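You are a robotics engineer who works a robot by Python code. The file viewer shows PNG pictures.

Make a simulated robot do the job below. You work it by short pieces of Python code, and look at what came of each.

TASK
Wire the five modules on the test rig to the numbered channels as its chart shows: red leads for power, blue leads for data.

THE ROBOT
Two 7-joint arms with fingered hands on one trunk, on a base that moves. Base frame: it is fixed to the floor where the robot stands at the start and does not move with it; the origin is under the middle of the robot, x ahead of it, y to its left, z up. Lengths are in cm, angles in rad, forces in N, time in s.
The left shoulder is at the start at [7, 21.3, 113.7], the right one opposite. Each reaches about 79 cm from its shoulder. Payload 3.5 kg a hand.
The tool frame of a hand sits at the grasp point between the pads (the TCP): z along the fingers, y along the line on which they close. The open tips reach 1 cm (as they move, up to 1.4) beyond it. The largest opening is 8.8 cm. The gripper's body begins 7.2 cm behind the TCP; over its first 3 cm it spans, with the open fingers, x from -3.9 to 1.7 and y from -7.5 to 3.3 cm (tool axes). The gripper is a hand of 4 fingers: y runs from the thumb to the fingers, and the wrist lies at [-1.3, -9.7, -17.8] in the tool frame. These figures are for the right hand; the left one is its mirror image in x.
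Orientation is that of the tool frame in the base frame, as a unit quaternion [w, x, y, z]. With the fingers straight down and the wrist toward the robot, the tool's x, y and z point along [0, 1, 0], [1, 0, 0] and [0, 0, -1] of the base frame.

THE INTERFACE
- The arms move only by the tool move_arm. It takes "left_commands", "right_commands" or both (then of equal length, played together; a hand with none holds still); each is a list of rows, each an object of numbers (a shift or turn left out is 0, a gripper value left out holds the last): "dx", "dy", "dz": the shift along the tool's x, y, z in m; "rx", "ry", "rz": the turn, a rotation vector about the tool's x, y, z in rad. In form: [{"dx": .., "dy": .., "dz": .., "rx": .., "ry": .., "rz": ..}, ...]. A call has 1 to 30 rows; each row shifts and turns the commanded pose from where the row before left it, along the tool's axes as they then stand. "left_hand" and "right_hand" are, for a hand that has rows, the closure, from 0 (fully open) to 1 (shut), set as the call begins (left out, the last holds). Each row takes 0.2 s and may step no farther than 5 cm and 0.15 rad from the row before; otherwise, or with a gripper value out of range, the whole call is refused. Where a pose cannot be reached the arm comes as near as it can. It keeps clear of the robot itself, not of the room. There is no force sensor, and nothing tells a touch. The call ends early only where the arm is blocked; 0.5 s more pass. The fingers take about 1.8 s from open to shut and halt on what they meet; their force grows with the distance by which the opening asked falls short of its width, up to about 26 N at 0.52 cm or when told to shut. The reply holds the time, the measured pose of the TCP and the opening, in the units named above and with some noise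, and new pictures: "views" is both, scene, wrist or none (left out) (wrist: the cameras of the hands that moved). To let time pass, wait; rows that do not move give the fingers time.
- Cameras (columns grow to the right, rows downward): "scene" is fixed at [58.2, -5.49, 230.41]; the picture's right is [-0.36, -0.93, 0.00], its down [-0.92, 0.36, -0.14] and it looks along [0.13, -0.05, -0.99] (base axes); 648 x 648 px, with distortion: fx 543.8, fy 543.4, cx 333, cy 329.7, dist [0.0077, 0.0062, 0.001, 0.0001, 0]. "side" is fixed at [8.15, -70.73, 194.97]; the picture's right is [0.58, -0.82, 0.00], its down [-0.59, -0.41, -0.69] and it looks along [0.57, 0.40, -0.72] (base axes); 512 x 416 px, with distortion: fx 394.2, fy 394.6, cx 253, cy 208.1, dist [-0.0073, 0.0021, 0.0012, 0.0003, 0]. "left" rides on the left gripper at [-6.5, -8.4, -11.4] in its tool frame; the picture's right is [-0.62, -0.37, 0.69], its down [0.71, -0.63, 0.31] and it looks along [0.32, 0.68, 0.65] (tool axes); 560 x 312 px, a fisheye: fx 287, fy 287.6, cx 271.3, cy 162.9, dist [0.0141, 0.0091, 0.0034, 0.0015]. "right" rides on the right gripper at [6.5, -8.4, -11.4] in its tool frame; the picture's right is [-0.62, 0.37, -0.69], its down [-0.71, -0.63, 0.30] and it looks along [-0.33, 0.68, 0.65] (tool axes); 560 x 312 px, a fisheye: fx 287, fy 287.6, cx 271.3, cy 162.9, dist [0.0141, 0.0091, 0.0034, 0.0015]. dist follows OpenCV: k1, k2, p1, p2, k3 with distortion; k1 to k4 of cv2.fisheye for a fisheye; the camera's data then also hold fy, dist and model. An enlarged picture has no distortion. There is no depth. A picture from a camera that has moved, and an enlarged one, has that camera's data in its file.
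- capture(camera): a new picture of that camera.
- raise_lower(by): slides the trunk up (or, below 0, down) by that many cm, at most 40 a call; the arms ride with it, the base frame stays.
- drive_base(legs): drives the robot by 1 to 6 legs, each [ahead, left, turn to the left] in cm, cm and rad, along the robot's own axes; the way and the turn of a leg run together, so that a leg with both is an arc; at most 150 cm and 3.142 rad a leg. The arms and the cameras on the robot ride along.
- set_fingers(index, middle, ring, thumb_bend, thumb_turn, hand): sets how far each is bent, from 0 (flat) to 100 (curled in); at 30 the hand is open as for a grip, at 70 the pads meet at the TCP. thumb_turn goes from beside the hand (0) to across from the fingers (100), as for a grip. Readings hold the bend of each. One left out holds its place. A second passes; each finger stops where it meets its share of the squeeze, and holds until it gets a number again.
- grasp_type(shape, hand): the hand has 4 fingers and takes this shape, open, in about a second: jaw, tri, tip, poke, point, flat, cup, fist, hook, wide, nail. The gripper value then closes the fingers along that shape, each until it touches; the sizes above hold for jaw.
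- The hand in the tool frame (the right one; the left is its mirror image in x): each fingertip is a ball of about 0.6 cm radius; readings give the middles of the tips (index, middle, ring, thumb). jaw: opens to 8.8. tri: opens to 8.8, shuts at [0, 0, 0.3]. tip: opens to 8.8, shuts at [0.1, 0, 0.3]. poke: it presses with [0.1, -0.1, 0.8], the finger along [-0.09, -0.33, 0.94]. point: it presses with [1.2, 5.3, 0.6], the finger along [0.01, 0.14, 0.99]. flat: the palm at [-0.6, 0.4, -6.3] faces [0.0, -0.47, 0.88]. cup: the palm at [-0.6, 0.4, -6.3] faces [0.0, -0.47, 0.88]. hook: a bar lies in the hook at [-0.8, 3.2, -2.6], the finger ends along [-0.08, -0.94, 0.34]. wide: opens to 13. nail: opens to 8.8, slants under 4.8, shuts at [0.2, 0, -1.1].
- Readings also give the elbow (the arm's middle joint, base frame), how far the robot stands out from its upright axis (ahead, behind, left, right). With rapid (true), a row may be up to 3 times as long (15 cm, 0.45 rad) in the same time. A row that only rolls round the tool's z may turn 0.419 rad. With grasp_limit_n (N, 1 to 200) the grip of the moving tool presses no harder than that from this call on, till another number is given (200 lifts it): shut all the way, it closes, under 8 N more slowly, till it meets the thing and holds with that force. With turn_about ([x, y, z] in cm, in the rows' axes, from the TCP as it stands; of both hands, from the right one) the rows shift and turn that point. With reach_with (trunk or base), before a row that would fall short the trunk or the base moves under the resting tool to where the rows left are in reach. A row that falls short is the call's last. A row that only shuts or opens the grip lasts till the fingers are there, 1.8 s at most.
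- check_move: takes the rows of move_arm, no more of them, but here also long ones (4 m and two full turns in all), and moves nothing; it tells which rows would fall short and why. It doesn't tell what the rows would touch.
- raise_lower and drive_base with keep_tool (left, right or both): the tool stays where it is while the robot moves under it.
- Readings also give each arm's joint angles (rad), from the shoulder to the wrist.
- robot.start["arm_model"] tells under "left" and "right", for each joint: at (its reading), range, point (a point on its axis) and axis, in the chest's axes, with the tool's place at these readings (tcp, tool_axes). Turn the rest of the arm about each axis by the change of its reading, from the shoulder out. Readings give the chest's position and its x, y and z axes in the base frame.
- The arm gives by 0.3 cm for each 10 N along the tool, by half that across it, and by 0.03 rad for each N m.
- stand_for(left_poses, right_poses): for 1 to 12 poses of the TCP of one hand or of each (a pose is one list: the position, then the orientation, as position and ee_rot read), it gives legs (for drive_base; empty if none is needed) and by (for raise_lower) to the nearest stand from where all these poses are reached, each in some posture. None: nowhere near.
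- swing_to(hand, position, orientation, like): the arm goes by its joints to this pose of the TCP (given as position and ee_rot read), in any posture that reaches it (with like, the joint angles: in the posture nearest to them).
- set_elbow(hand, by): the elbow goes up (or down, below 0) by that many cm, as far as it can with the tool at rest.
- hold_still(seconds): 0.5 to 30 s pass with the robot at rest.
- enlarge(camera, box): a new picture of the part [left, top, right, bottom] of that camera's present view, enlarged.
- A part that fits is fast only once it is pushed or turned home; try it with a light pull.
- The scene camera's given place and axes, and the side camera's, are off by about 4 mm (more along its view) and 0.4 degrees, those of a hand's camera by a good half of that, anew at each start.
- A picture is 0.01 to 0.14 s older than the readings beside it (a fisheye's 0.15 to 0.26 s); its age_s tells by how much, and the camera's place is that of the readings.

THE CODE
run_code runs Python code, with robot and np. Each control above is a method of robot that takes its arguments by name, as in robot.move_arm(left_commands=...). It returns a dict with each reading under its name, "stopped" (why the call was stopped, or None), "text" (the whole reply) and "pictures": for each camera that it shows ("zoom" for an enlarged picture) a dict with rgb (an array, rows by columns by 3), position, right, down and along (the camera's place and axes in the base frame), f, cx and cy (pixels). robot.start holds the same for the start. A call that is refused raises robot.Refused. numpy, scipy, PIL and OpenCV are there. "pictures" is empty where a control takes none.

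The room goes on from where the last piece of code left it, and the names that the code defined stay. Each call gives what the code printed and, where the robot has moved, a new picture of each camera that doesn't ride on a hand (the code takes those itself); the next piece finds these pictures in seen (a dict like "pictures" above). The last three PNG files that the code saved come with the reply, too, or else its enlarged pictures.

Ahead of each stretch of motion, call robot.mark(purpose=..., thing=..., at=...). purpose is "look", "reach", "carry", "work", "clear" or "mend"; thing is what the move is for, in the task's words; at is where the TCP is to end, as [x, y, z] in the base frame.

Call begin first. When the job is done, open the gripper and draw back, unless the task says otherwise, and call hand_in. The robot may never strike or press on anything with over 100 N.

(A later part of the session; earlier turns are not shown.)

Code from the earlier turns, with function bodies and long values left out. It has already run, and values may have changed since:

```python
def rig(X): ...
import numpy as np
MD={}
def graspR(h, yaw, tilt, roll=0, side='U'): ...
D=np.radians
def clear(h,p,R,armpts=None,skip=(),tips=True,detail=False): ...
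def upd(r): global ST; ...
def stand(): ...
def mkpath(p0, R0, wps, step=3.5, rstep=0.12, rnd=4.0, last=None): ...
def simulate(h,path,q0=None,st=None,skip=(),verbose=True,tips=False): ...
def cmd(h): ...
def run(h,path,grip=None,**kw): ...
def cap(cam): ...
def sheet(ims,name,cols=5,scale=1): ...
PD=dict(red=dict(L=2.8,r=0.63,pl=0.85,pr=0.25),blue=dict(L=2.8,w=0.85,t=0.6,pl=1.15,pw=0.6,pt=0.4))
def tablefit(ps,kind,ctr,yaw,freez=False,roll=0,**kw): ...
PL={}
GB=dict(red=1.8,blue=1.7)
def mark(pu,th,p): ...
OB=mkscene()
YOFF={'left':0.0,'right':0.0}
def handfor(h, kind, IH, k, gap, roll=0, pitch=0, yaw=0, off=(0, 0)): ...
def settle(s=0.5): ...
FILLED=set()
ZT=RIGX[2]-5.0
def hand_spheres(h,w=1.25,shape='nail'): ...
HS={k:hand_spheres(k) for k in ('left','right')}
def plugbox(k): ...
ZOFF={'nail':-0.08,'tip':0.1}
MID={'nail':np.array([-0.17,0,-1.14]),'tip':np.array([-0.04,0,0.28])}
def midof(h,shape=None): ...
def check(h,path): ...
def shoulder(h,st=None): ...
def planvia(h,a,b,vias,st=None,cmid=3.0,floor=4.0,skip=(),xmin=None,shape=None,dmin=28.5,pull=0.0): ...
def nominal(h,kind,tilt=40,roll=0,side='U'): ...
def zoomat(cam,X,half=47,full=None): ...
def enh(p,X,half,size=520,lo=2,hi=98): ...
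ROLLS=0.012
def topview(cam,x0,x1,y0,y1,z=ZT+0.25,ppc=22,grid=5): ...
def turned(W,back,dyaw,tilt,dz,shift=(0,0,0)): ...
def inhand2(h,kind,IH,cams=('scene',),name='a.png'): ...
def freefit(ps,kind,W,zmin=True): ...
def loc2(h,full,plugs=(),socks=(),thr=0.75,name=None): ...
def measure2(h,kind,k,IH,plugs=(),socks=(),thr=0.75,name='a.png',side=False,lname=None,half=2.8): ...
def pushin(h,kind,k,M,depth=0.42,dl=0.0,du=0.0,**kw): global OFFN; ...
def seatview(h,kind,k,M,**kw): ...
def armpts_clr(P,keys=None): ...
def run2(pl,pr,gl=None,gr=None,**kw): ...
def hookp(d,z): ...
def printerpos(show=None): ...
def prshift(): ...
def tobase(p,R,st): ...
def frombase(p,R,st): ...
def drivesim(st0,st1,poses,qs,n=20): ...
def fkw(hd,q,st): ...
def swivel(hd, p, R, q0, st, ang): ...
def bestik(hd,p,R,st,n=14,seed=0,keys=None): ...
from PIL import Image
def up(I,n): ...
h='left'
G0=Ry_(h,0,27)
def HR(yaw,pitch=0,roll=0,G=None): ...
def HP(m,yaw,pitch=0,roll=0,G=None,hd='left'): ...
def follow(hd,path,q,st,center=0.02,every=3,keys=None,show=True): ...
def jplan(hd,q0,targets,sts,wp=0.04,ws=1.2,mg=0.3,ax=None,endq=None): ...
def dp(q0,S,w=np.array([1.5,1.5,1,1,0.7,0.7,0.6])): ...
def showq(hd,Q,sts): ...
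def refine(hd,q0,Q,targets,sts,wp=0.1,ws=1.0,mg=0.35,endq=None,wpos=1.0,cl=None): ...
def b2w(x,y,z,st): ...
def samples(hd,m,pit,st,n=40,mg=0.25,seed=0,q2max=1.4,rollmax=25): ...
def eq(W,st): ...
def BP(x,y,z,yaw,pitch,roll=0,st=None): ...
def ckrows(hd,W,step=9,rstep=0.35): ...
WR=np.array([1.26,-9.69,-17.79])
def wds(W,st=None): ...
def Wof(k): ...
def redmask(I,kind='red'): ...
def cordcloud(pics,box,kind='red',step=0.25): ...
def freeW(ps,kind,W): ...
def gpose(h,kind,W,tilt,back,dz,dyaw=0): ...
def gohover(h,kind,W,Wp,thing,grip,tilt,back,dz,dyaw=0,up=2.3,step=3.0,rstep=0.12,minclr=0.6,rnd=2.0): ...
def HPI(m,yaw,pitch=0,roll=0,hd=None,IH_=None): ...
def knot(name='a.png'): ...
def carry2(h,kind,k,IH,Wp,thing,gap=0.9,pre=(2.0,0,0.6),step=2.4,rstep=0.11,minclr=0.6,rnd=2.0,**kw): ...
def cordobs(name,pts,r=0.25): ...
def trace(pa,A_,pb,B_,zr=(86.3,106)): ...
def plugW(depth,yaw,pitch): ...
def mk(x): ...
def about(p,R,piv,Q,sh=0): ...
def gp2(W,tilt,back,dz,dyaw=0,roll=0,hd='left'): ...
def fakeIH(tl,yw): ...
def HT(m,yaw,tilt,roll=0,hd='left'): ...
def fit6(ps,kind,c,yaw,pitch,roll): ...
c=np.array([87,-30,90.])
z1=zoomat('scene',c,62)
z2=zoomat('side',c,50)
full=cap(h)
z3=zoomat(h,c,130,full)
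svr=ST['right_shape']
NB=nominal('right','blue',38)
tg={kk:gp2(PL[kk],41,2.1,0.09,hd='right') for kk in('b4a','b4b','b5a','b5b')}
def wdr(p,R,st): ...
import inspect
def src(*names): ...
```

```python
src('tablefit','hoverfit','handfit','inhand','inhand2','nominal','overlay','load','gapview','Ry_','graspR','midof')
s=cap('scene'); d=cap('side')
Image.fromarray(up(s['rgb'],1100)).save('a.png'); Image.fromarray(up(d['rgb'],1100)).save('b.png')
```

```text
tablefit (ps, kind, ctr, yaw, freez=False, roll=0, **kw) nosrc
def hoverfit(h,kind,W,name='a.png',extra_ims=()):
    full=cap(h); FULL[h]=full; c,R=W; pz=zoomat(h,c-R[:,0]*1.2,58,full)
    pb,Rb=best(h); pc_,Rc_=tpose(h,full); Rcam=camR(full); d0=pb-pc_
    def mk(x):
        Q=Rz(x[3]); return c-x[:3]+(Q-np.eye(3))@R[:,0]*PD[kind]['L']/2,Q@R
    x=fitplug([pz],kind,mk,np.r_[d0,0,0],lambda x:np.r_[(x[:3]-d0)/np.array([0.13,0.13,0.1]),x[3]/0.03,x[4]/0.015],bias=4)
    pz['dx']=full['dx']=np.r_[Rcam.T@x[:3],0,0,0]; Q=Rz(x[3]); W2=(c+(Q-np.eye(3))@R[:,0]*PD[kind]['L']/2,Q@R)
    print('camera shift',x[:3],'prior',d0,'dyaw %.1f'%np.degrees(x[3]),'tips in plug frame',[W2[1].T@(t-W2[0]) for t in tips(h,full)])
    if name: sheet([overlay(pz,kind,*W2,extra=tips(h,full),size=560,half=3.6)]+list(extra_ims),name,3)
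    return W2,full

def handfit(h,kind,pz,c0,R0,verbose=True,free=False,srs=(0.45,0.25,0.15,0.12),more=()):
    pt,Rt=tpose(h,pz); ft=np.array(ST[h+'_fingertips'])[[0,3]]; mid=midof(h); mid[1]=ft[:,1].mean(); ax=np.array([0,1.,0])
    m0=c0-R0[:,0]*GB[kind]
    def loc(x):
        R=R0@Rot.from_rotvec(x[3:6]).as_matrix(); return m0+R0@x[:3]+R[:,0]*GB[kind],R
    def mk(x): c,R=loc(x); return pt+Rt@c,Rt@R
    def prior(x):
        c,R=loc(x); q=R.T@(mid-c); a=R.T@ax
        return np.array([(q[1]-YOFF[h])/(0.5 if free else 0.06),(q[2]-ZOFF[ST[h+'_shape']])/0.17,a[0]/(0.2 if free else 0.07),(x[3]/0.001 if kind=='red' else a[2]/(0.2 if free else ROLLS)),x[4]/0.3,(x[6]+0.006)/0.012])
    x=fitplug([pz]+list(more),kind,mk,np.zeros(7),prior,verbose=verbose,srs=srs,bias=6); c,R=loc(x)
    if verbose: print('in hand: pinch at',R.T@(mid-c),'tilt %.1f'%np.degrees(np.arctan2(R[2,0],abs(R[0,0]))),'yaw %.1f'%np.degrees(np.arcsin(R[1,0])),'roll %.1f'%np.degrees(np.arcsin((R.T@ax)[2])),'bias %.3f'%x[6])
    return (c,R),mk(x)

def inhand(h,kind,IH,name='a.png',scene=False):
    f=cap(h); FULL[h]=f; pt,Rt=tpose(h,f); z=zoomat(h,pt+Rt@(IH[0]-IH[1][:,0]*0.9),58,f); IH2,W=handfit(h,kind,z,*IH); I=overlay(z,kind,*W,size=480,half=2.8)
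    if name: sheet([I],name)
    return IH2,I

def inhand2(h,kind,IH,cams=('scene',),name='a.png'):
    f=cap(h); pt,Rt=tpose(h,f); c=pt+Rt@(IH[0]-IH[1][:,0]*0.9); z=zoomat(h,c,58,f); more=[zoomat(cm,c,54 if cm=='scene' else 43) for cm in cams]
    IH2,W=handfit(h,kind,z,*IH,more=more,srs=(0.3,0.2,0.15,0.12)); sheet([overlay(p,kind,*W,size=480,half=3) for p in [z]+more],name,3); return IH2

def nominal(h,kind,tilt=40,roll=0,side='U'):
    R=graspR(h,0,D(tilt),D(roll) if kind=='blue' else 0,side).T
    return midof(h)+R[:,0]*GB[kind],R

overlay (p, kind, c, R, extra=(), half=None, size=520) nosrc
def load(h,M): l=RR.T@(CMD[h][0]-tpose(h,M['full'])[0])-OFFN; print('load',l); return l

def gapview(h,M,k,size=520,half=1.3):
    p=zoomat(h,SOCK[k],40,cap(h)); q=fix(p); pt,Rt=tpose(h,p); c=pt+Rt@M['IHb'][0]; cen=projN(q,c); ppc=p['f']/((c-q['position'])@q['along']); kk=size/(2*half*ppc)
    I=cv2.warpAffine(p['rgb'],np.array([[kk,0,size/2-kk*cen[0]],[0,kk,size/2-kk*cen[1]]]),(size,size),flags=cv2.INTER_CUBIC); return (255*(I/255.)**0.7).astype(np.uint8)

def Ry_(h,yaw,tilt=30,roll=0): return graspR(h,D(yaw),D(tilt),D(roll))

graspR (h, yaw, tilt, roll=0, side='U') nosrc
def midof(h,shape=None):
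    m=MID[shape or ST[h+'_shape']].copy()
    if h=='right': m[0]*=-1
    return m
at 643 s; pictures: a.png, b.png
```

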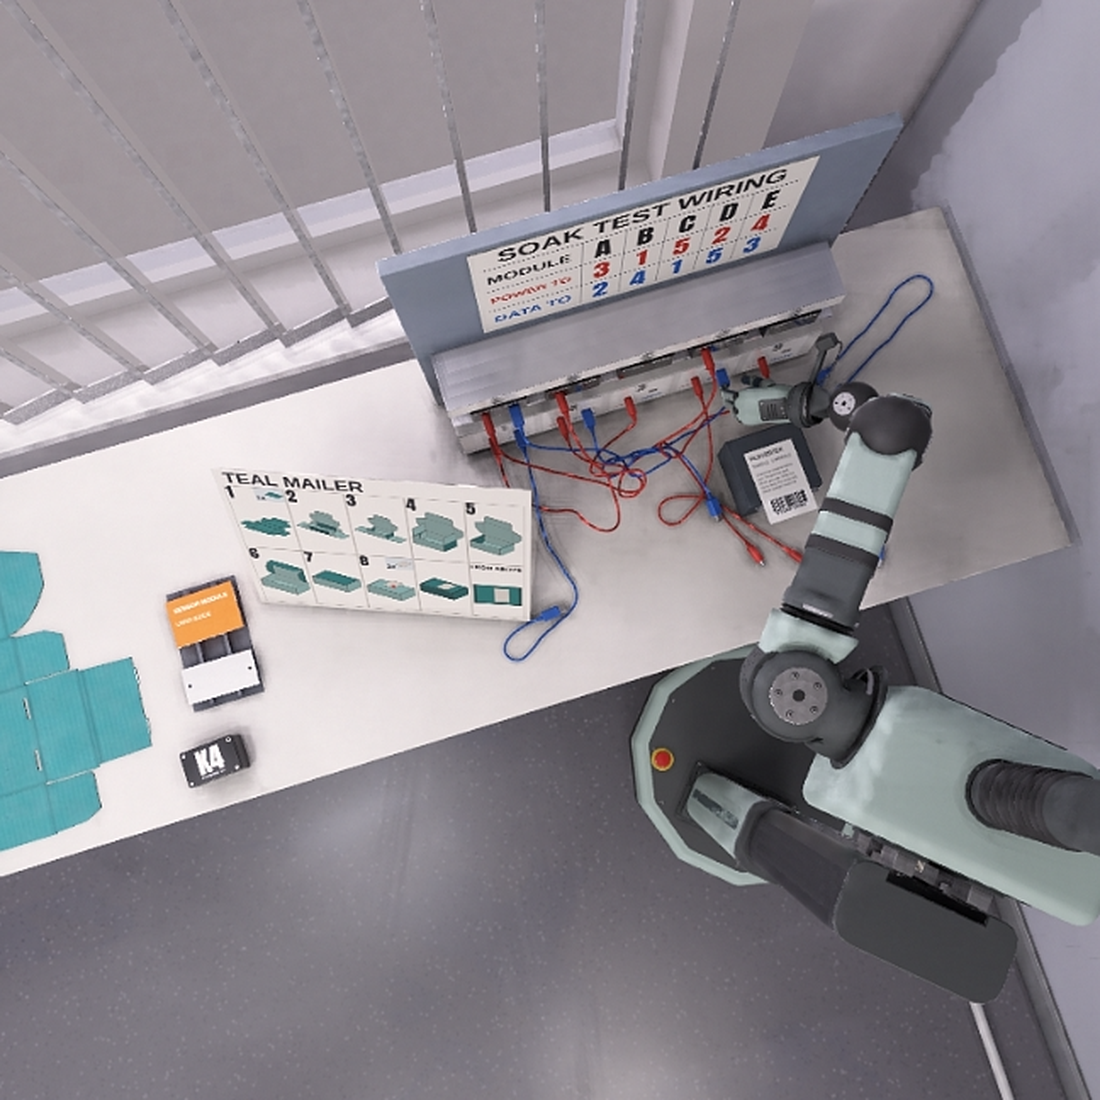

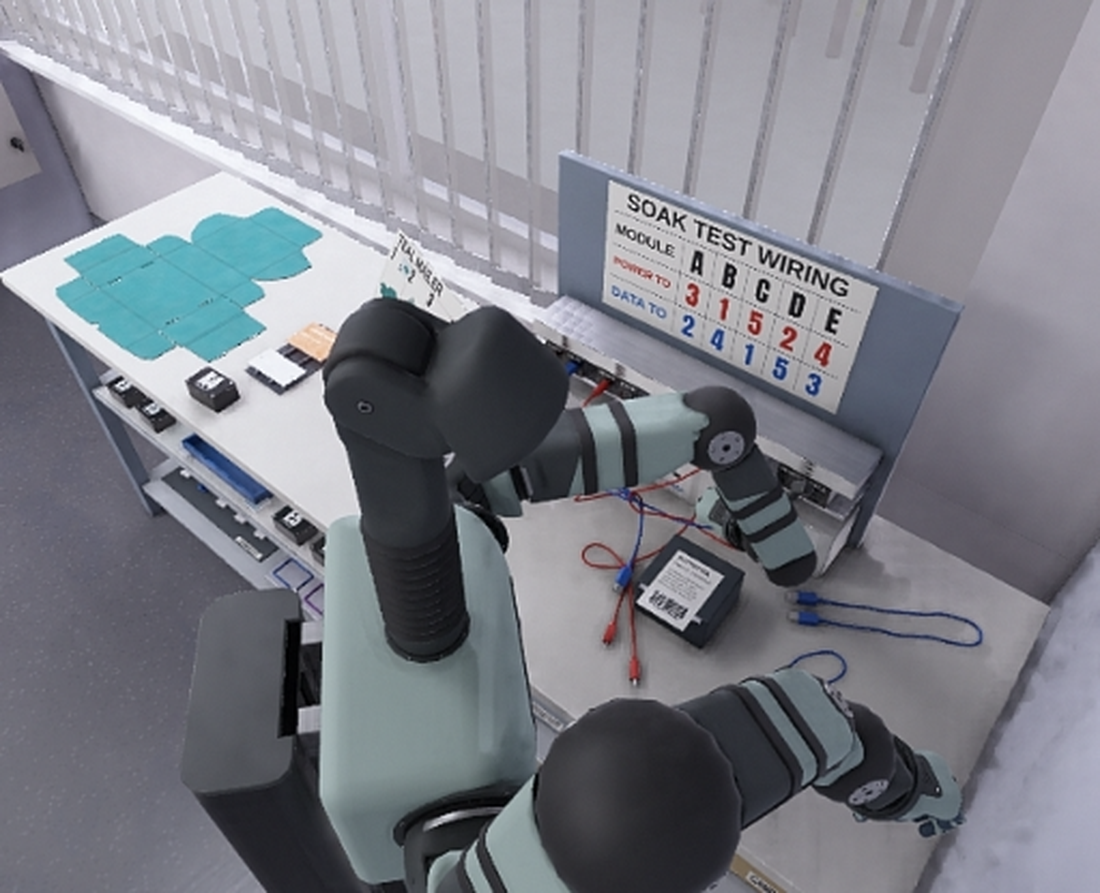

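```python
I=topview('scene',58,102,-66,-2,ppc=20)
Image.fromarray(I).save('a.png')
z1=zoomat('side',np.array([88,-42,92.]),70); L=cap('left')
sheet([up(z1['rgb'],900),up(L['rgb'],900)],'b.png',2)
print(MD['right']['rg']); print(PL); print(stand(), cmd('left'), cmd('right')); print(PD, GB, MID, YOFF, ZOFF, ROLLS)
```

```text
[[-1.15  2.97]
 [-0.4   2.57]
 [-2.57  2.57]
 [ 0.03  2.51]
 [-1.47  1.47]
 [-2.01  2.01]
 [-3.    3.  ]]
{'r1a': (array([ 95.3 , -22.38,  86.78]), array([[ 0.97,  0.25,  0.  ],
       [-0.25,  0.97, -0.  ],
       [-0.  ,  0.  ,  1.  ]])), 'r1b': (array([ 93.22, -26.16,  86.61]), array([[ 0.94,  0.35, -0.  ],
       [-0.35,  0.94,  0.  ],
       [ 0.  ,  0.  ,  1.  ]])), 'r2a': (array([ 90.01, -32.44,  86.77]), array([[ 0.73,  0.68,  0.  ],
       [-0.68,  0.73, -0.  ],
       [-0.  ,  0.  ,  1.  ]])), 'b4a': (array([ 88.98, -60.52,  86.72]), array([[-0.44, -0.9 ,  0.  ],
       [ 0.9 , -0.44, -0.  ],
       [ 0.  ,  0.  ,  1.  ]])), 'b4b': (array([ 85.75, -62.12,  86.72]), array([[-0.45, -0.89,  0.  ],
       [ 0.89, -0.45, -0.  ],
       [ 0.  ,  0.  ,  1.  ]])), 'b2b': (array([ 63.52, -20.56,  86.72]), array([[-1.  , -0.03, -0.  ],
       [ 0.03, -1.  ,  0.  ],
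       [-0.  ,  0.  ,  1.  ]])), 'r4a': (array([68.17, 38.01, 86.78]), array([[ 0.1, -1. ,  0. ],
       [ 1. ,  0.1,  0. ],
       [-0. ,  0. ,  1. ]])), 'r4b': (array([64.57, 38.35, 86.78]), array([[ 0.1, -1. ,  0. ],
       [ 1. ,  0.1,  0. ],
       [-0. ,  0. ,  1. ]])), 'b3a': (array([69.38,  1.84, 86.73]), array([[-0.31,  0.95,  0.  ],
       [-0.95, -0.31,  0.  ],
       [ 0.  ,  0.  ,  1.  ]])), 'b3b': (array([70.3 , -8.78, 86.72]), array([[ 0.04,  1.  ,  0.  ],
       [-1.  ,  0.04, -0.  ],
       [-0.  ,  0.  ,  1.  ]])), 'r2n': (array([ 87.91, -35.04,  86.78]), array([[ 0.56,  0.83, -0.  ],
       [-0.83,  0.56,  0.  ],
       [ 0.  ,  0.  ,  1.  ]])), 'r2f': (array([ 87.54, -34.51,  86.78]), array([[ 0.25,  0.97,  0.  ],
       [-0.97,  0.25, -0.  ],
       [-0.  ,  0.  ,  1.  ]])), 'b1a': (array([ 72.78, -37.36,  86.72]), array([[-0.61,  0.79,  0.  ],
       [-0.79, -0.61,  0.  ],
       [ 0.  ,  0.  ,  1.  ]])), 'b1b': (array([ 68.24, -42.38,  86.72]), array([[-0.55,  0.84, -0.  ],
       [-0.84, -0.55, -0.  ],
       [-0.  ,  0.  ,  1.  ]])), 'b2a': (array([ 68.38, -32.64,  86.72]), array([[-0.96,  0.29,  0.  ],
       [-0.29, -0.96,  0.  ],
       [ 0.  ,  0.  ,  1.  ]])), 'r3a': (array([ 64.71, -41.33,  86.78]), array([[-0.38,  0.92,  0.  ],
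       [-0.92, -0.38,  0.  ],
       [ 0.  ,  0.  ,  1.  ]])), 'r3b': (array([ 91.43, -49.48,  86.78]), array([[ 0.81,  0.58,  0.  ],
       [-0.58,  0.81, -0.  ],
       [-0.  ,  0.  ,  1.  ]])), 'r5n': (array([112.57,  19.11,  86.78]), array([[-0.08,  1.  , -0.  ],
       [-1.  , -0.08, -0.  ],
       [-0.  ,  0.  ,  1.  ]])), 'r5f': (array([116.17,  18.83,  86.78]), array([[-0.07,  1.  , -0.  ],
       [-1.  , -0.07, -0.  ],
       [-0.  ,  0.  ,  1.  ]])), 'b5a': (array([ 61.3 , -54.96,  86.72]), array([[-0.87, -0.5 , -0.  ],
       [ 0.5 , -0.87,  0.  ],
       [-0.  ,  0.  ,  1.  ]])), 'b5b': (array([ 59.49, -58.09,  86.72]), array([[-0.87, -0.5 , -0.  ],
       [ 0.5 , -0.87,  0.  ],
       [-0.  ,  0.  ,  1.  ]]))}
(28.98, -37.96, -0.798, 127.92) (array([ 91.93, -46.41,  94.52]), array([[-0.79,  0.03,  0.62],
       [ 0.04,  1.  ,  0.01],
       [-0.62,  0.04, -0.79]])) (array([ 49.35, -79.05, 117.88]), array([[ 0.72,  0.7 , -0.01],
       [ 0.7 , -0.72,  0.01],
       [-0.  , -0.01, -1.  ]]))
{'red': {'L': 2.79, 'r': 0.648, 'pl': 0.88, 'pr': 0.275}, 'blue': {'L': 2.73, 'w': 0.79, 't': 0.59, 'pl': 1.3, 'pw': 0.6, 'pt': 0.4}} {'red': 2.15, 'blue': 2.0} {'nail': array([-0.17,  0.  , -1.14]), 'tip': array([-0.04,  0.  ,  0.28])} {'left': 0.0, 'right': 0.0} {'nail': -0.05, 'tip': 0.12} 0.012
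at 643 s; pictures: a.png, b.png
```

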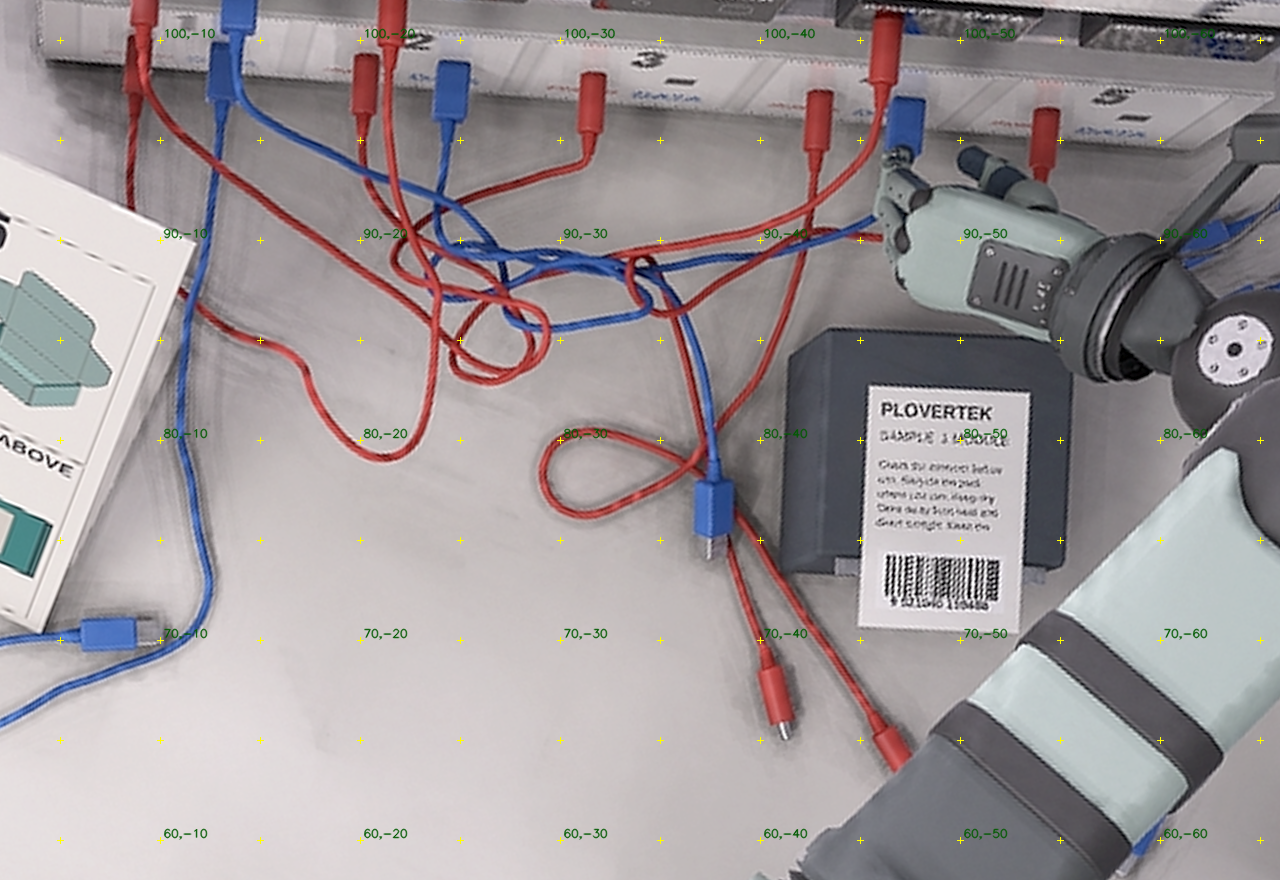

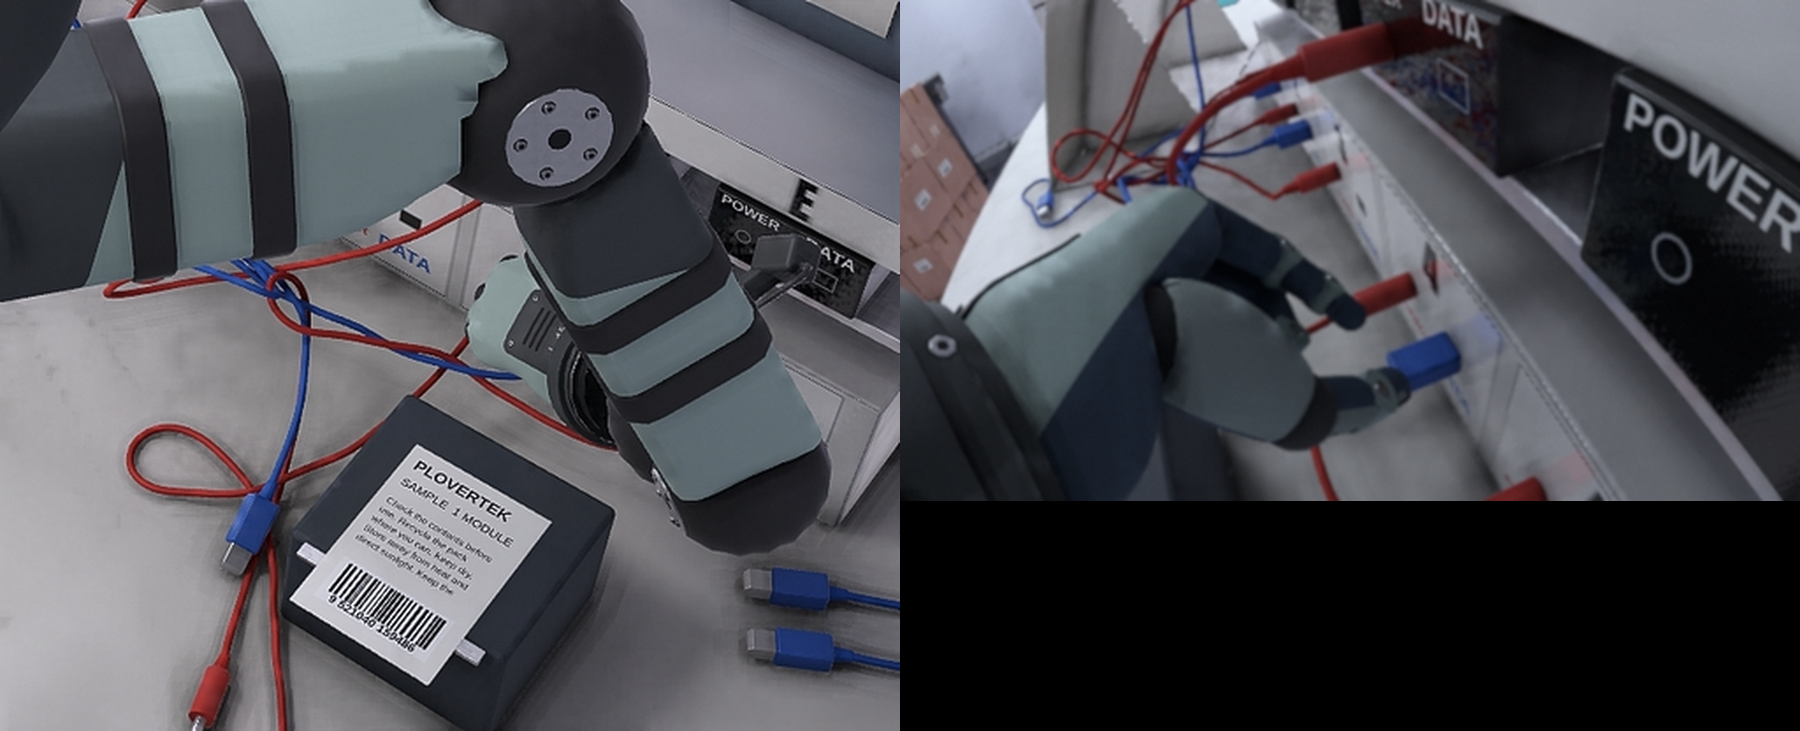

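```python
def nomIH(hd,kind,tilt,shape):
    R=graspR(hd,0,D(tilt),0,'U').T
    return midof(hd,shape)+R[:,0]*(2.1 if kind=='blue' else 2.2),R
OB0=dict(OB); HS0=dict(HS); shp0=(ST['left_shape'],ST['right_shape'])
def clrat(hd,kind,k,tilt,shape,seated=(),roll=0,yaw=0):
    global OB
    for s_ in seated: plugbox(s_)
    old=ST[hd+'_shape']; ST[hd+'_shape']=shape; HS[hd]=hand_spheres(hd,1.4,shape)
    I_=nomIH(hd,kind,tilt,shape); P=handfor(hd,kind,I_,k,-PD[kind]['pl'],roll=roll,yaw=yaw)
    c=clear(hd,*P,detail=True); ST[hd+'_shape']=old
    for s_ in seated:
        if s_ not in FILLED: OB.pop('plug'+s_)
    HS.update(HS0); return P,c
for args in [('right','blue','3d',40,'tip',()),('right','blue','5d',40,'tip',()),('right','blue','Dd',40,'tip',()),('right','blue','Ed',40,'tip',('Ep','Dd')),('right','blue','Ed',40,'tip',('Dd',)),
             ('left','red','Ep',25,'nail',('Ed','Dd')),('left','red','Ep',25,'nail',('Dd',)),('left','red','Ep',15,'nail',('Ed','Dd')),('left','red','Ep',35,'nail',('Ed','Dd')),('left','blue','Bd',40,'tip',()),('left','red','Cp',25,'nail',('Bd',)),('left','blue','Cd',40,'tip',('Cp','Dd'))]:
    P,c=clrat(*args); print(args,np.round(P[0],1),c)
```

```text
('right', 'blue', '3d', 40, 'tip', ()) [ 94.3 -34.8  91.3] {'table': 4.4, 'rig': 1.5, 'printer': 5.6, 'rigtop': 4.3, 'mod1': 3.8, 'mod2': 4.7, 'plugBp': 4.6, 'plug4p': 2.8, 'plug3p': 0.6, 'cordR2_0': 4.3, 'cordR2_1': 2.5, 'cordR2_2': -0.4, 'cordR2_3': -1.1, 'cordR2_4': 0.3, 'cordR2_5': 3.4, 'cordR4_0': 4.5, 'cordR4_1': 3.3, 'cordR4_2': 3.4, 'cordR3_1': 5.0, 'cordR3_2': 3.8, 'cordR3_3': 3.9, 'cordR5_0': 3.3, 'cordR5_1': 4.7}
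('right', 'blue', '5d', 40, 'tip', ()) [ 92.5 -56.7  91.3] {'table': 4.4, 'rig': 1.5, 'printer': 2.0, 'label': 3.1, 'rigtop': 4.3, 'mod3': 3.8, 'mod4': 4.7, 'plugDp': 4.6, 'cordR2_0': 5.1, 'plug5p': 0.6, 'cordR3_0': 1.6, 'cordR3_1': 5.0}
('right', 'blue', 'Dd', 40, 'tip', ()) [ 93.4 -45.8 102.8] {'rigtop': 2.0, 'mod3': 1.5, 'mod4': 3.0, 'plugDp': 0.6, 'cordR2_0': 1.5, 'cordR2_1': 5.0}
('right', 'blue', 'Ed', 40, 'tip', ('Ep', 'Dd')) [ 92.5 -56.7 102.8] {'rigtop': 2.0, 'mod4': 1.5, 'plugEp': 0.6}
('right', 'blue', 'Ed', 40, 'tip', ('Dd',)) [ 92.5 -56.7 102.8] {'rigtop': 2.0, 'mod4': 1.5}
('left', 'red', 'Ep', 25, 'nail', ('Ed', 'Dd')) [ 93.3 -52.6 101.5] {'rigtop': 2.1, 'mod3': 2.4, 'mod4': 1.6, 'plugEd': -0.7, 'plugDd': 2.2}
('left', 'red', 'Ep', 25, 'nail', ('Dd',)) [ 93.3 -52.6 101.5] {'rigtop': 2.1, 'mod3': 2.4, 'mod4': 1.6, 'plugDd': 2.2}
('left', 'red', 'Ep', 15, 'nail', ('Ed', 'Dd')) [ 93.1 -52.6 101.5] {'rigtop': 2.0, 'mod3': 2.1, 'mod4': 1.5, 'plugEd': -0.7, 'plugDd': 2.2}
('left', 'red', 'Ep', 35, 'nail', ('Ed', 'Dd')) [ 93.5 -52.6 101.6] {'rigtop': 2.2, 'mod3': 2.6, 'mod4': 1.7, 'plugEd': -0.7, 'plugDd': 2.1}
('left', 'blue', 'Bd', 40, 'tip', ()) [ 95.2 -23.8 102.8] {'rigtop': 2.0, 'mod1': 1.5, 'mod2': 3.1, 'plugBp': 0.5, 'cordR4_0': 1.3, 'cordR4_1': 3.5}
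('left', 'red', 'Cp', 25, 'nail', ('Bd',)) [ 95.1 -30.7 101.5] {'rigtop': 2.1, 'mod1': 2.4, 'mod2': 1.6, 'mod3': 5.3, 'plugBd': 2.2}
('left', 'blue', 'Cd', 40, 'tip', ('Cp', 'Dd')) [ 94.3 -34.8 102.8] {'rigtop': 2.0, 'mod2': 1.5, 'mod3': 3.1, 'plugDp': 3.0, 'cordR2_0': 3.5, 'cordR2_1': 4.3, 'cordR2_2': 4.8, 'plugCp': 0.5}
at 643 s; pictures: none, as the robot has not moved
```

```python
for roll in(-30,-20,-10,10,20,30):
    for tl in (18,28):
        P,c=clrat('left','red','Ep',tl,'nail',('Ed','Dd'),roll=roll); print(roll,tl,np.round(P[0]+P[1]@WR,1),c)
print(hand_spheres('left',1.4,'nail').round(1))
```

```text
-30 18 [ 86.4 -52.7 120.8] {'rig': 5.5, 'rigtop': 2.1, 'mod3': 1.9, 'mod4': 1.6, 'plugDp': 5.7, 'plugEd': 1.0, 'plugDd': 1.3}
-30 28 [ 83.8 -53.2 119.6] {'rig': 5.5, 'rigtop': 2.2, 'mod3': 2.3, 'mod4': 1.7, 'plugDp': 5.7, 'plugEd': 0.9, 'plugDd': 1.4}
-20 18 [ 86.2 -55.9 120.4] {'rig': 5.9, 'rigtop': 2.1, 'mod3': 2.0, 'mod4': 1.6, 'plugDp': 5.8, 'plugEd': 0.4, 'plugDd': 1.4}
-20 28 [ 83.6 -56.1 119.1] {'rig': 5.8, 'rigtop': 2.2, 'mod3': 2.3, 'mod4': 1.7, 'plugDp': 5.8, 'plugEd': 0.4, 'plugDd': 1.5}
-10 18 [ 85.9 -58.9 119.5] {'rigtop': 2.1, 'mod3': 2.0, 'mod4': 1.6, 'plugDp': 6.0, 'plugEd': -0.2, 'plugDd': 1.7}
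-10 28 [ 83.4 -58.9 118.1] {'rigtop': 2.2, 'mod3': 2.3, 'mod4': 1.7, 'plugDp': 6.0, 'plugEd': -0.2, 'plugDd': 1.7}
10 18 [ 85.5 -64.2 116.1] {'rigtop': 2.1, 'mod3': 2.4, 'mod4': 1.6, 'plugEd': -0.7, 'plugDd': 2.7}
10 28 [ 83.  -63.8 114.8] {'rigtop': 2.2, 'mod3': 2.6, 'mod4': 1.7, 'plugEd': -0.8, 'plugDd': 2.7}
20 18 [ 85.4 -66.4 113.8] {'rig': 5.6, 'rigtop': 2.1, 'mod3': 2.7, 'mod4': 1.6, 'plugEd': -1.1, 'plugDd': 3.1}
20 28 [ 82.8 -65.7 112.5] {'rig': 5.6, 'rigtop': 2.2, 'mod3': 2.8, 'mod4': 1.7, 'plugEd': -1.1, 'plugDd': 3.1}
30 18 [ 85.2 -68.1 111.1] {'rig': 5.1, 'rigtop': 2.1, 'mod3': 2.9, 'mod4': 1.6, 'plugEd': -1.5, 'plugDd': 3.5}
30 28 [ 82.7 -67.2 109.9] {'rig': 5.1, 'rigtop': 2.2, 'mod3': 3.0, 'mod4': 1.7, 'plugEd': -1.4, 'plugDd': 3.5}
[[  0.    1.4  -1.2   0.6]
 [ -0.1   1.8  -1.3   0.6]
 [ -0.1   2.3  -1.5   0.6]
 [ -0.2   2.7  -1.7   0.6]
 [ -0.2   2.7  -1.7   0.6]
 [ -0.3   2.9  -2.2   0.6]
 [ -0.4   3.2  -2.6   0.7]
 [ -0.4   3.4  -3.1   0.7]
 [ -0.4   3.4  -3.1   0.7]
 [ -0.5   3.   -4.    0.7]
 [ -0.6   2.5  -4.8   0.8]
 [ -0.7   2.   -5.7   0.8]
 [  0.   -1.4  -1.2   0.6]
 [ -0.1  -2.   -1.4   0.6]
 [ -0.1  -2.7  -1.6   0.7]
 [ -0.2  -3.3  -1.8   0.8]
 [ -0.2  -3.3  -1.8   0.8]
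 [ -0.3  -3.4  -2.5   0.8]
 [ -0.3  -3.6  -3.2   0.8]
 [ -0.4  -3.7  -4.    0.9]
 [ -0.4  -3.7  -4.    0.9]
 [ -0.5  -3.5  -4.5   1.1]
 [ -0.5  -3.3  -5.    1.2]
 [ -0.6  -3.1  -5.5   1.4]
 [ -0.6  -3.1  -5.5   1.4]
 [ -0.6  -2.9  -6.2   1.4]
 [ -0.5  -2.8  -6.8   1.3]
 [ -0.5  -2.6  -7.5   1.3]
 [  0.8  -0.3  -4.    0.6]
 [  0.8  -0.1  -3.6   0.6]
 [  0.8   0.1  -3.1   0.6]
 [  0.8   0.3  -2.7   0.6]
 [  0.8   0.3  -2.7   0.6]
 [  0.8   1.   -2.7   0.6]
 [  0.9   1.6  -2.7   0.7]
 [  0.9   2.3  -2.7   0.7]
 [  0.9   2.3  -2.7   0.7]
 [  1.    2.3  -3.7   0.7]
 [  1.    2.2  -4.6   0.8]
 [  1.1   2.2  -5.6   0.8]
 [  2.1  -0.6  -4.6   0.6]
 [  2.2  -0.4  -4.2   0.6]
 [  2.2  -0.2  -3.7   0.6]
 [  2.3   0.   -3.3   0.6]
 [  2.3   0.   -3.3   0.6]
 [  2.4   0.7  -3.3   0.6]
 [  2.5   1.3  -3.3   0.7]
 [  2.6   2.   -3.3   0.7]
 [  2.6   2.   -3.3   0.7]
 [  2.7   2.   -4.2   0.7]
 [  2.9   1.9  -5.1   0.8]
 [  3.    1.9  -6.    0.8]
 [ -0.3   1.5  -6.5   1.2]
 [ -0.3   0.2  -7.4   1.3]
 [ -0.3  -1.   -8.2   1.3]
 [ -0.3  -2.2  -9.1   1.4]
 [ -0.3  -3.5 -10.    1.4]
 [  1.2   1.5  -6.5   1.2]
 [  1.2   0.2  -7.4   1.3]
 [  1.2  -1.   -8.2   1.3]
 [  1.2  -2.2  -9.1   1.4]
 [  1.2  -3.5 -10.    1.4]
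 [  2.7   1.5  -6.5   1.2]
 [  2.7   0.2  -7.4   1.3]
 [  2.7  -1.   -8.2   1.3]
 [  2.7  -2.2  -9.1   1.4]
 [  2.7  -3.5 -10.    1.4]
 [  3.8  -4.6 -11.    0.9]
 [  3.5  -3.7 -11.7   0.9]
 [  2.8  -3.  -12.2   0.9]
 [  1.8  -2.6 -12.5   0.9]
 [  0.7  -2.7 -12.5   0.9]
 [ -0.3  -3.  -12.2   0.9]
 [ -1.   -3.7 -11.6   0.9]
 [ -1.2  -4.6 -11.    0.9]
 [ -1.   -5.5 -10.3   0.9]
 [ -0.3  -6.2  -9.8   0.9]
 [  0.7  -6.6  -9.5   0.9]
 [  1.8  -6.5  -9.5   0.9]
 [  2.8  -6.1  -9.8   0.9]
 [  3.5  -5.4 -10.4   0.9]
 [  1.3  -6.4 -13.4   3. ]
 [  1.3  -8.  -15.6   3. ]
 [  1.3  -9.7 -17.8   3.1]
 [ -2.   -6.5 -12.    0.6]
 [ -3.2  -7.2 -12.1   0.6]
 [ -4.4  -7.8 -12.1   0.6]
 [ -5.6  -8.5 -12.2   0.6]
 [ -6.8  -9.2 -12.2   0.6]
 [ -6.8  -9.2 -12.2   1.2]
 [ -5.5 -10.  -13.3   0.4]]
at 643 s; pictures: none, as the robot has not moved
```

```python
print(G0.round(2)); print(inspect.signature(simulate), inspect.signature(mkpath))
stE=stand()
TL=frombase(*HT((40,18,107),-95,20),stE); print(TL[0], wds([cmd('left'),TL]))
p0,R0=cmd('left')
v1=HT((88.5,-48.5,100),-8,36); v2=HT((81,-51,112),-55,28)
Wp=planvia('left',(p0,R0),TL,[v1,v2],cmid=3.0)
path=mkpath(p0,R0,Wp+[TL],step=3.5,rstep=0.13)
print(len(path)); q,w,we=simulate('left',path); print(check('left',path))
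ST['right_shape']='tip'
WB={'b4b':gp2(PL['b4b'],40,2.1,0.09,hd='right'),'b4a':gp2(PL['b4a'],40,2.1,0.09,hd='right'),'b5a':gp2(PL['b5a'],40,2.1,0.09,hd='right'),'b5b':gp2(PL['b5b'],40,2.1,0.09,hd='right')}
for k in('3d','5d','Dd','Ed'):
    P=handfor('right','blue',nomIH('right','blue',40,'tip'),k,-2.1); WB[k]=P
ST['right_shape']='jaw'
for st in[(29,-34,0.45,113.6),(29,-36,0.55,118),(29,-35,0.5,122),(29,-35,0.5,127.9)]:
    print(st)
    for k,P in WB.items():
        o=bestik('right',*P,st,n=10); print('  ',k,wdr(*P,st),o[0] if o else None)
```

```text
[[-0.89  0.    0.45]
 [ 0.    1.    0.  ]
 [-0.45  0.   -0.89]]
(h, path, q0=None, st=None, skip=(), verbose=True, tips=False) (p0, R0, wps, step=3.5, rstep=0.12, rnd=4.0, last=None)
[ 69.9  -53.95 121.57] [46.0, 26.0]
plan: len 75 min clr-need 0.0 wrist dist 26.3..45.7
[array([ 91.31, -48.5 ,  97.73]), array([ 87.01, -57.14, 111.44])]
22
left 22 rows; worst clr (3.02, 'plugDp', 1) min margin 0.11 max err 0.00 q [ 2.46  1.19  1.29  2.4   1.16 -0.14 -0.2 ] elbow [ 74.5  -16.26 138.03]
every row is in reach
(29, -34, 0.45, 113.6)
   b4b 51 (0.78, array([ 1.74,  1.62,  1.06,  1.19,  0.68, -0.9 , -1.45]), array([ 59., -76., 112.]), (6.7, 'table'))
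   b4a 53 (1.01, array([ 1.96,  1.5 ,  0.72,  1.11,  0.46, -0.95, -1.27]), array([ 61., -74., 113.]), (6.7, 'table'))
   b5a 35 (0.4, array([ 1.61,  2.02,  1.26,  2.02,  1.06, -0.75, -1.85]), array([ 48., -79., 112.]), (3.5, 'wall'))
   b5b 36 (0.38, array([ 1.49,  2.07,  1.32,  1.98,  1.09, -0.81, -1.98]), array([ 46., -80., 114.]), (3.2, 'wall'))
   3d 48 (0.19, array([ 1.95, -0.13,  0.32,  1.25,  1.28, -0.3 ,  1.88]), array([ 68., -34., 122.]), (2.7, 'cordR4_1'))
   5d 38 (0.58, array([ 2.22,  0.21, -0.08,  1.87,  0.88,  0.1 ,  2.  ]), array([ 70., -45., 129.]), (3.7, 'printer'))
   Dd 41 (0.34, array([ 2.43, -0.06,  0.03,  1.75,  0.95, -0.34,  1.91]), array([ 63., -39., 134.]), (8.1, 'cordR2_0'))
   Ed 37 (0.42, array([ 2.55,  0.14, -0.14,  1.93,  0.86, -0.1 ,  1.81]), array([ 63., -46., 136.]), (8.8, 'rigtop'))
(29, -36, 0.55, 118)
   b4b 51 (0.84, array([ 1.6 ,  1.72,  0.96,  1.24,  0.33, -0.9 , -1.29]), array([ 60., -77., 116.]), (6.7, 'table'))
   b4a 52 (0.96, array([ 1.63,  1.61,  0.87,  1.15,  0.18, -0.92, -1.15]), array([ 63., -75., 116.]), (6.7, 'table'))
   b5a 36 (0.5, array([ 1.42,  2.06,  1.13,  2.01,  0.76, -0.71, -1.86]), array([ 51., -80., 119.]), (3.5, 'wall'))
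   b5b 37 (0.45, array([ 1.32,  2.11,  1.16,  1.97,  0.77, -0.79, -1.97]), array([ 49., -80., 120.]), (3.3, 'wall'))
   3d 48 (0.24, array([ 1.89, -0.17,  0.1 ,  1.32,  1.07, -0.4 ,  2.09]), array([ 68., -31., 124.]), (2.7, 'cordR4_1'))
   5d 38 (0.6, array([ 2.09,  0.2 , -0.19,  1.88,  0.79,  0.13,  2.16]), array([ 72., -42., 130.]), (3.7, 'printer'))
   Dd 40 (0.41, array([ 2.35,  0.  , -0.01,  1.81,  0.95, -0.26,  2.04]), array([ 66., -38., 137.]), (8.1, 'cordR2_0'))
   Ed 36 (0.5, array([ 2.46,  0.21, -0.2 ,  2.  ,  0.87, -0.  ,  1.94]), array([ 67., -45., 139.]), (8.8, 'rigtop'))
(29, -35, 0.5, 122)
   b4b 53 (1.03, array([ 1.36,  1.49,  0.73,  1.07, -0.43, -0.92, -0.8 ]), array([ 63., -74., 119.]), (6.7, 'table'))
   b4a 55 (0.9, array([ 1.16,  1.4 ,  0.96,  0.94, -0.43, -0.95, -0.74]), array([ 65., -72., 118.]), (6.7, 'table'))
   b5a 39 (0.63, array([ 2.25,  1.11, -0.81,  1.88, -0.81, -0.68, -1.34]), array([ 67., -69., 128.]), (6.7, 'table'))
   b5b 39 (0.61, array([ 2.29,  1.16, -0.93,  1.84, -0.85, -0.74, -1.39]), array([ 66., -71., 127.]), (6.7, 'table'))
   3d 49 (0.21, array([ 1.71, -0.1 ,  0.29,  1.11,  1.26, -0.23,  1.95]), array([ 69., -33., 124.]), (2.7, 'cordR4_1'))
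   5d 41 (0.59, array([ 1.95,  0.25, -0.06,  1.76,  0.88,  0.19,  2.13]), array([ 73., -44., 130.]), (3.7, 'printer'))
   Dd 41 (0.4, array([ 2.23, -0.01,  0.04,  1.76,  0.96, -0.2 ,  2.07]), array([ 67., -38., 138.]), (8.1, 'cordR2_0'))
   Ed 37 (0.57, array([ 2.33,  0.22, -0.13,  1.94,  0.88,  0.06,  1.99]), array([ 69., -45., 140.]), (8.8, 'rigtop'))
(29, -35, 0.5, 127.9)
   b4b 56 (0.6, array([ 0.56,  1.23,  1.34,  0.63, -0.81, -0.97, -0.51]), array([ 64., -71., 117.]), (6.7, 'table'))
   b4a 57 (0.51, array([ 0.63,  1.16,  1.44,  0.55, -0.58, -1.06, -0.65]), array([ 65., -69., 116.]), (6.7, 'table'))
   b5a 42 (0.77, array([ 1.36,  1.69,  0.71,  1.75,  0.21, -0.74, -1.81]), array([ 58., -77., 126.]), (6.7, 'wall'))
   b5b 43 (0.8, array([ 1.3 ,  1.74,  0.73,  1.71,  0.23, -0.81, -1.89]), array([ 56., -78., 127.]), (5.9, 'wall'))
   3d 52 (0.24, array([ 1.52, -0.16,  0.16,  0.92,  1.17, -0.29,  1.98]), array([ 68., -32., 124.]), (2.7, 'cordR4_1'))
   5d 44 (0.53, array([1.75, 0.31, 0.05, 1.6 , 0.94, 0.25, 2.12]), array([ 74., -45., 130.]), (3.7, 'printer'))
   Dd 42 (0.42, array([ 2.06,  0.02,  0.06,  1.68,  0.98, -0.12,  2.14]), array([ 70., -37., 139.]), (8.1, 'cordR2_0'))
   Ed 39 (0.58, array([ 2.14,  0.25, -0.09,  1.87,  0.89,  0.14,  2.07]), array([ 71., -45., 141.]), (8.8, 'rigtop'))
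at 643 s; pictures: scene, side
```

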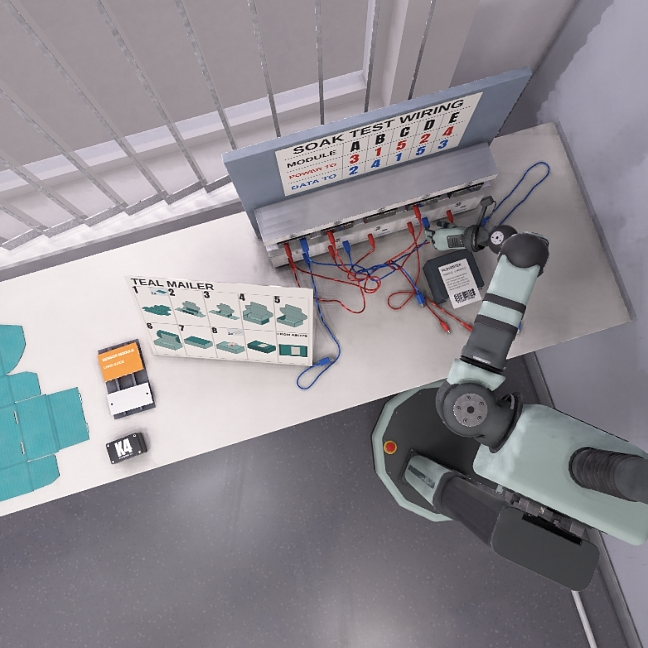

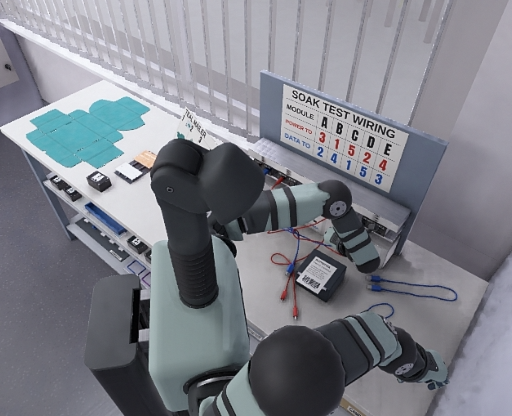

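```python
TL=frombase(*HT((44,18,104),-90,20),stE); print(TL[0], wds([cmd('left'),TL]))
p0,R0=cmd('left')
v1=HT((89.5,-48.5,99),-8,36); v2=HT((83,-53,109),-60,28)
Wp=planvia('left',(p0,R0),TL,[v1,v2],cmid=3.0,pull=0.15)
path=mkpath(p0,R0,Wp+[TL],step=3.5,rstep=0.13)
q,w,we=simulate('left',path); print(check('left',path))
stC=(29,-35.5,0.5,stE[3])
drivesim(stE,stC,{'left':TL,'right':cmd('right')},{'left':q,'right':np.array(ST['right_joint angles'])})
```

```text
[ 72.68 -56.8  118.57] [46.0, 28.0]
plan: len 63 min clr-need 1.3 wrist dist 28.2..45.6
[array([ 89.81, -48.35,  99.1 ]), array([ 85.47, -54.89, 109.46])]
left 21 rows; worst clr (3.47, 'cordR2_0', 0) min margin 0.19 max err 0.00 q [ 2.38  1.1   1.17  2.32  1.07  0.03 -0.19] elbow [ 75.36 -18.83 138.53]
every row is in reach
[(4.8, 'wall', 'right', 0.0), (6.8, 'base d-60', '', 0.45), (6.8, 'base d-60', '', 0.4), (6.8, 'base d-60', '', 0.5)]
at 643 s; pictures: scene, side
```

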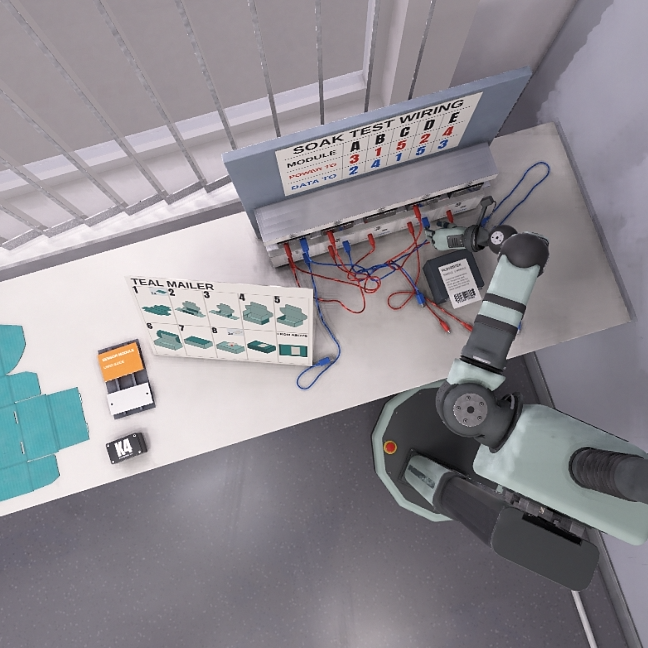

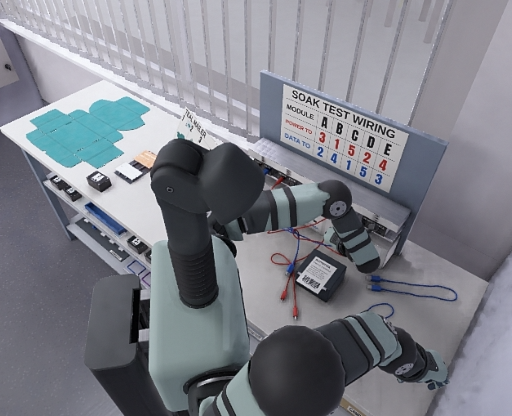

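```python
mark('clear','blue lead in 4 DATA',TL[0]); run('left',path); settle()
I=topview('scene',58,102,-86,-20,ppc=18); Image.fromarray(I).save('a.png')
P_=[zoomat('scene',np.array([88,-62.5,ZT]),54),zoomat('side',np.array([88,-62.5,ZT]),43)]
Wa=tablefit(P_,'blue',np.array([89.6,-61.75]),116.5); Wb=tablefit(P_,'blue',np.array([86.4,-63.3]),116.5)
print(Wa,Wb)
```

```text
left t=648.1 at [ 72.52 -56.48 118.62] err [-0.16  0.32  0.05] rot err deg [-0.43 -0.27  0.19] open 1.86
fit n [22, 6] med|r| 0.006 inl 0.93
blue centre [ 88.99 -61.82  86.72] yaw 6686.4 pitch 0.0
fit n [32, 16] med|r| 0.011 inl 1.00
blue centre [ 86.79 -62.91  86.72] yaw 6686.8 pitch 0.0
(array([ 87.76, -62.43,  86.72]), array([[-0.9 ,  0.44, -0.  ],
       [-0.44, -0.9 , -0.  ],
       [-0.  ,  0.  ,  1.  ]])) (array([ 85.57, -63.52,  86.72]), array([[-0.89,  0.45, -0.  ],
       [-0.45, -0.89, -0.  ],
       [-0.  ,  0.  ,  1.  ]]))
at 649 s; pictures: scene, side, a.png
```

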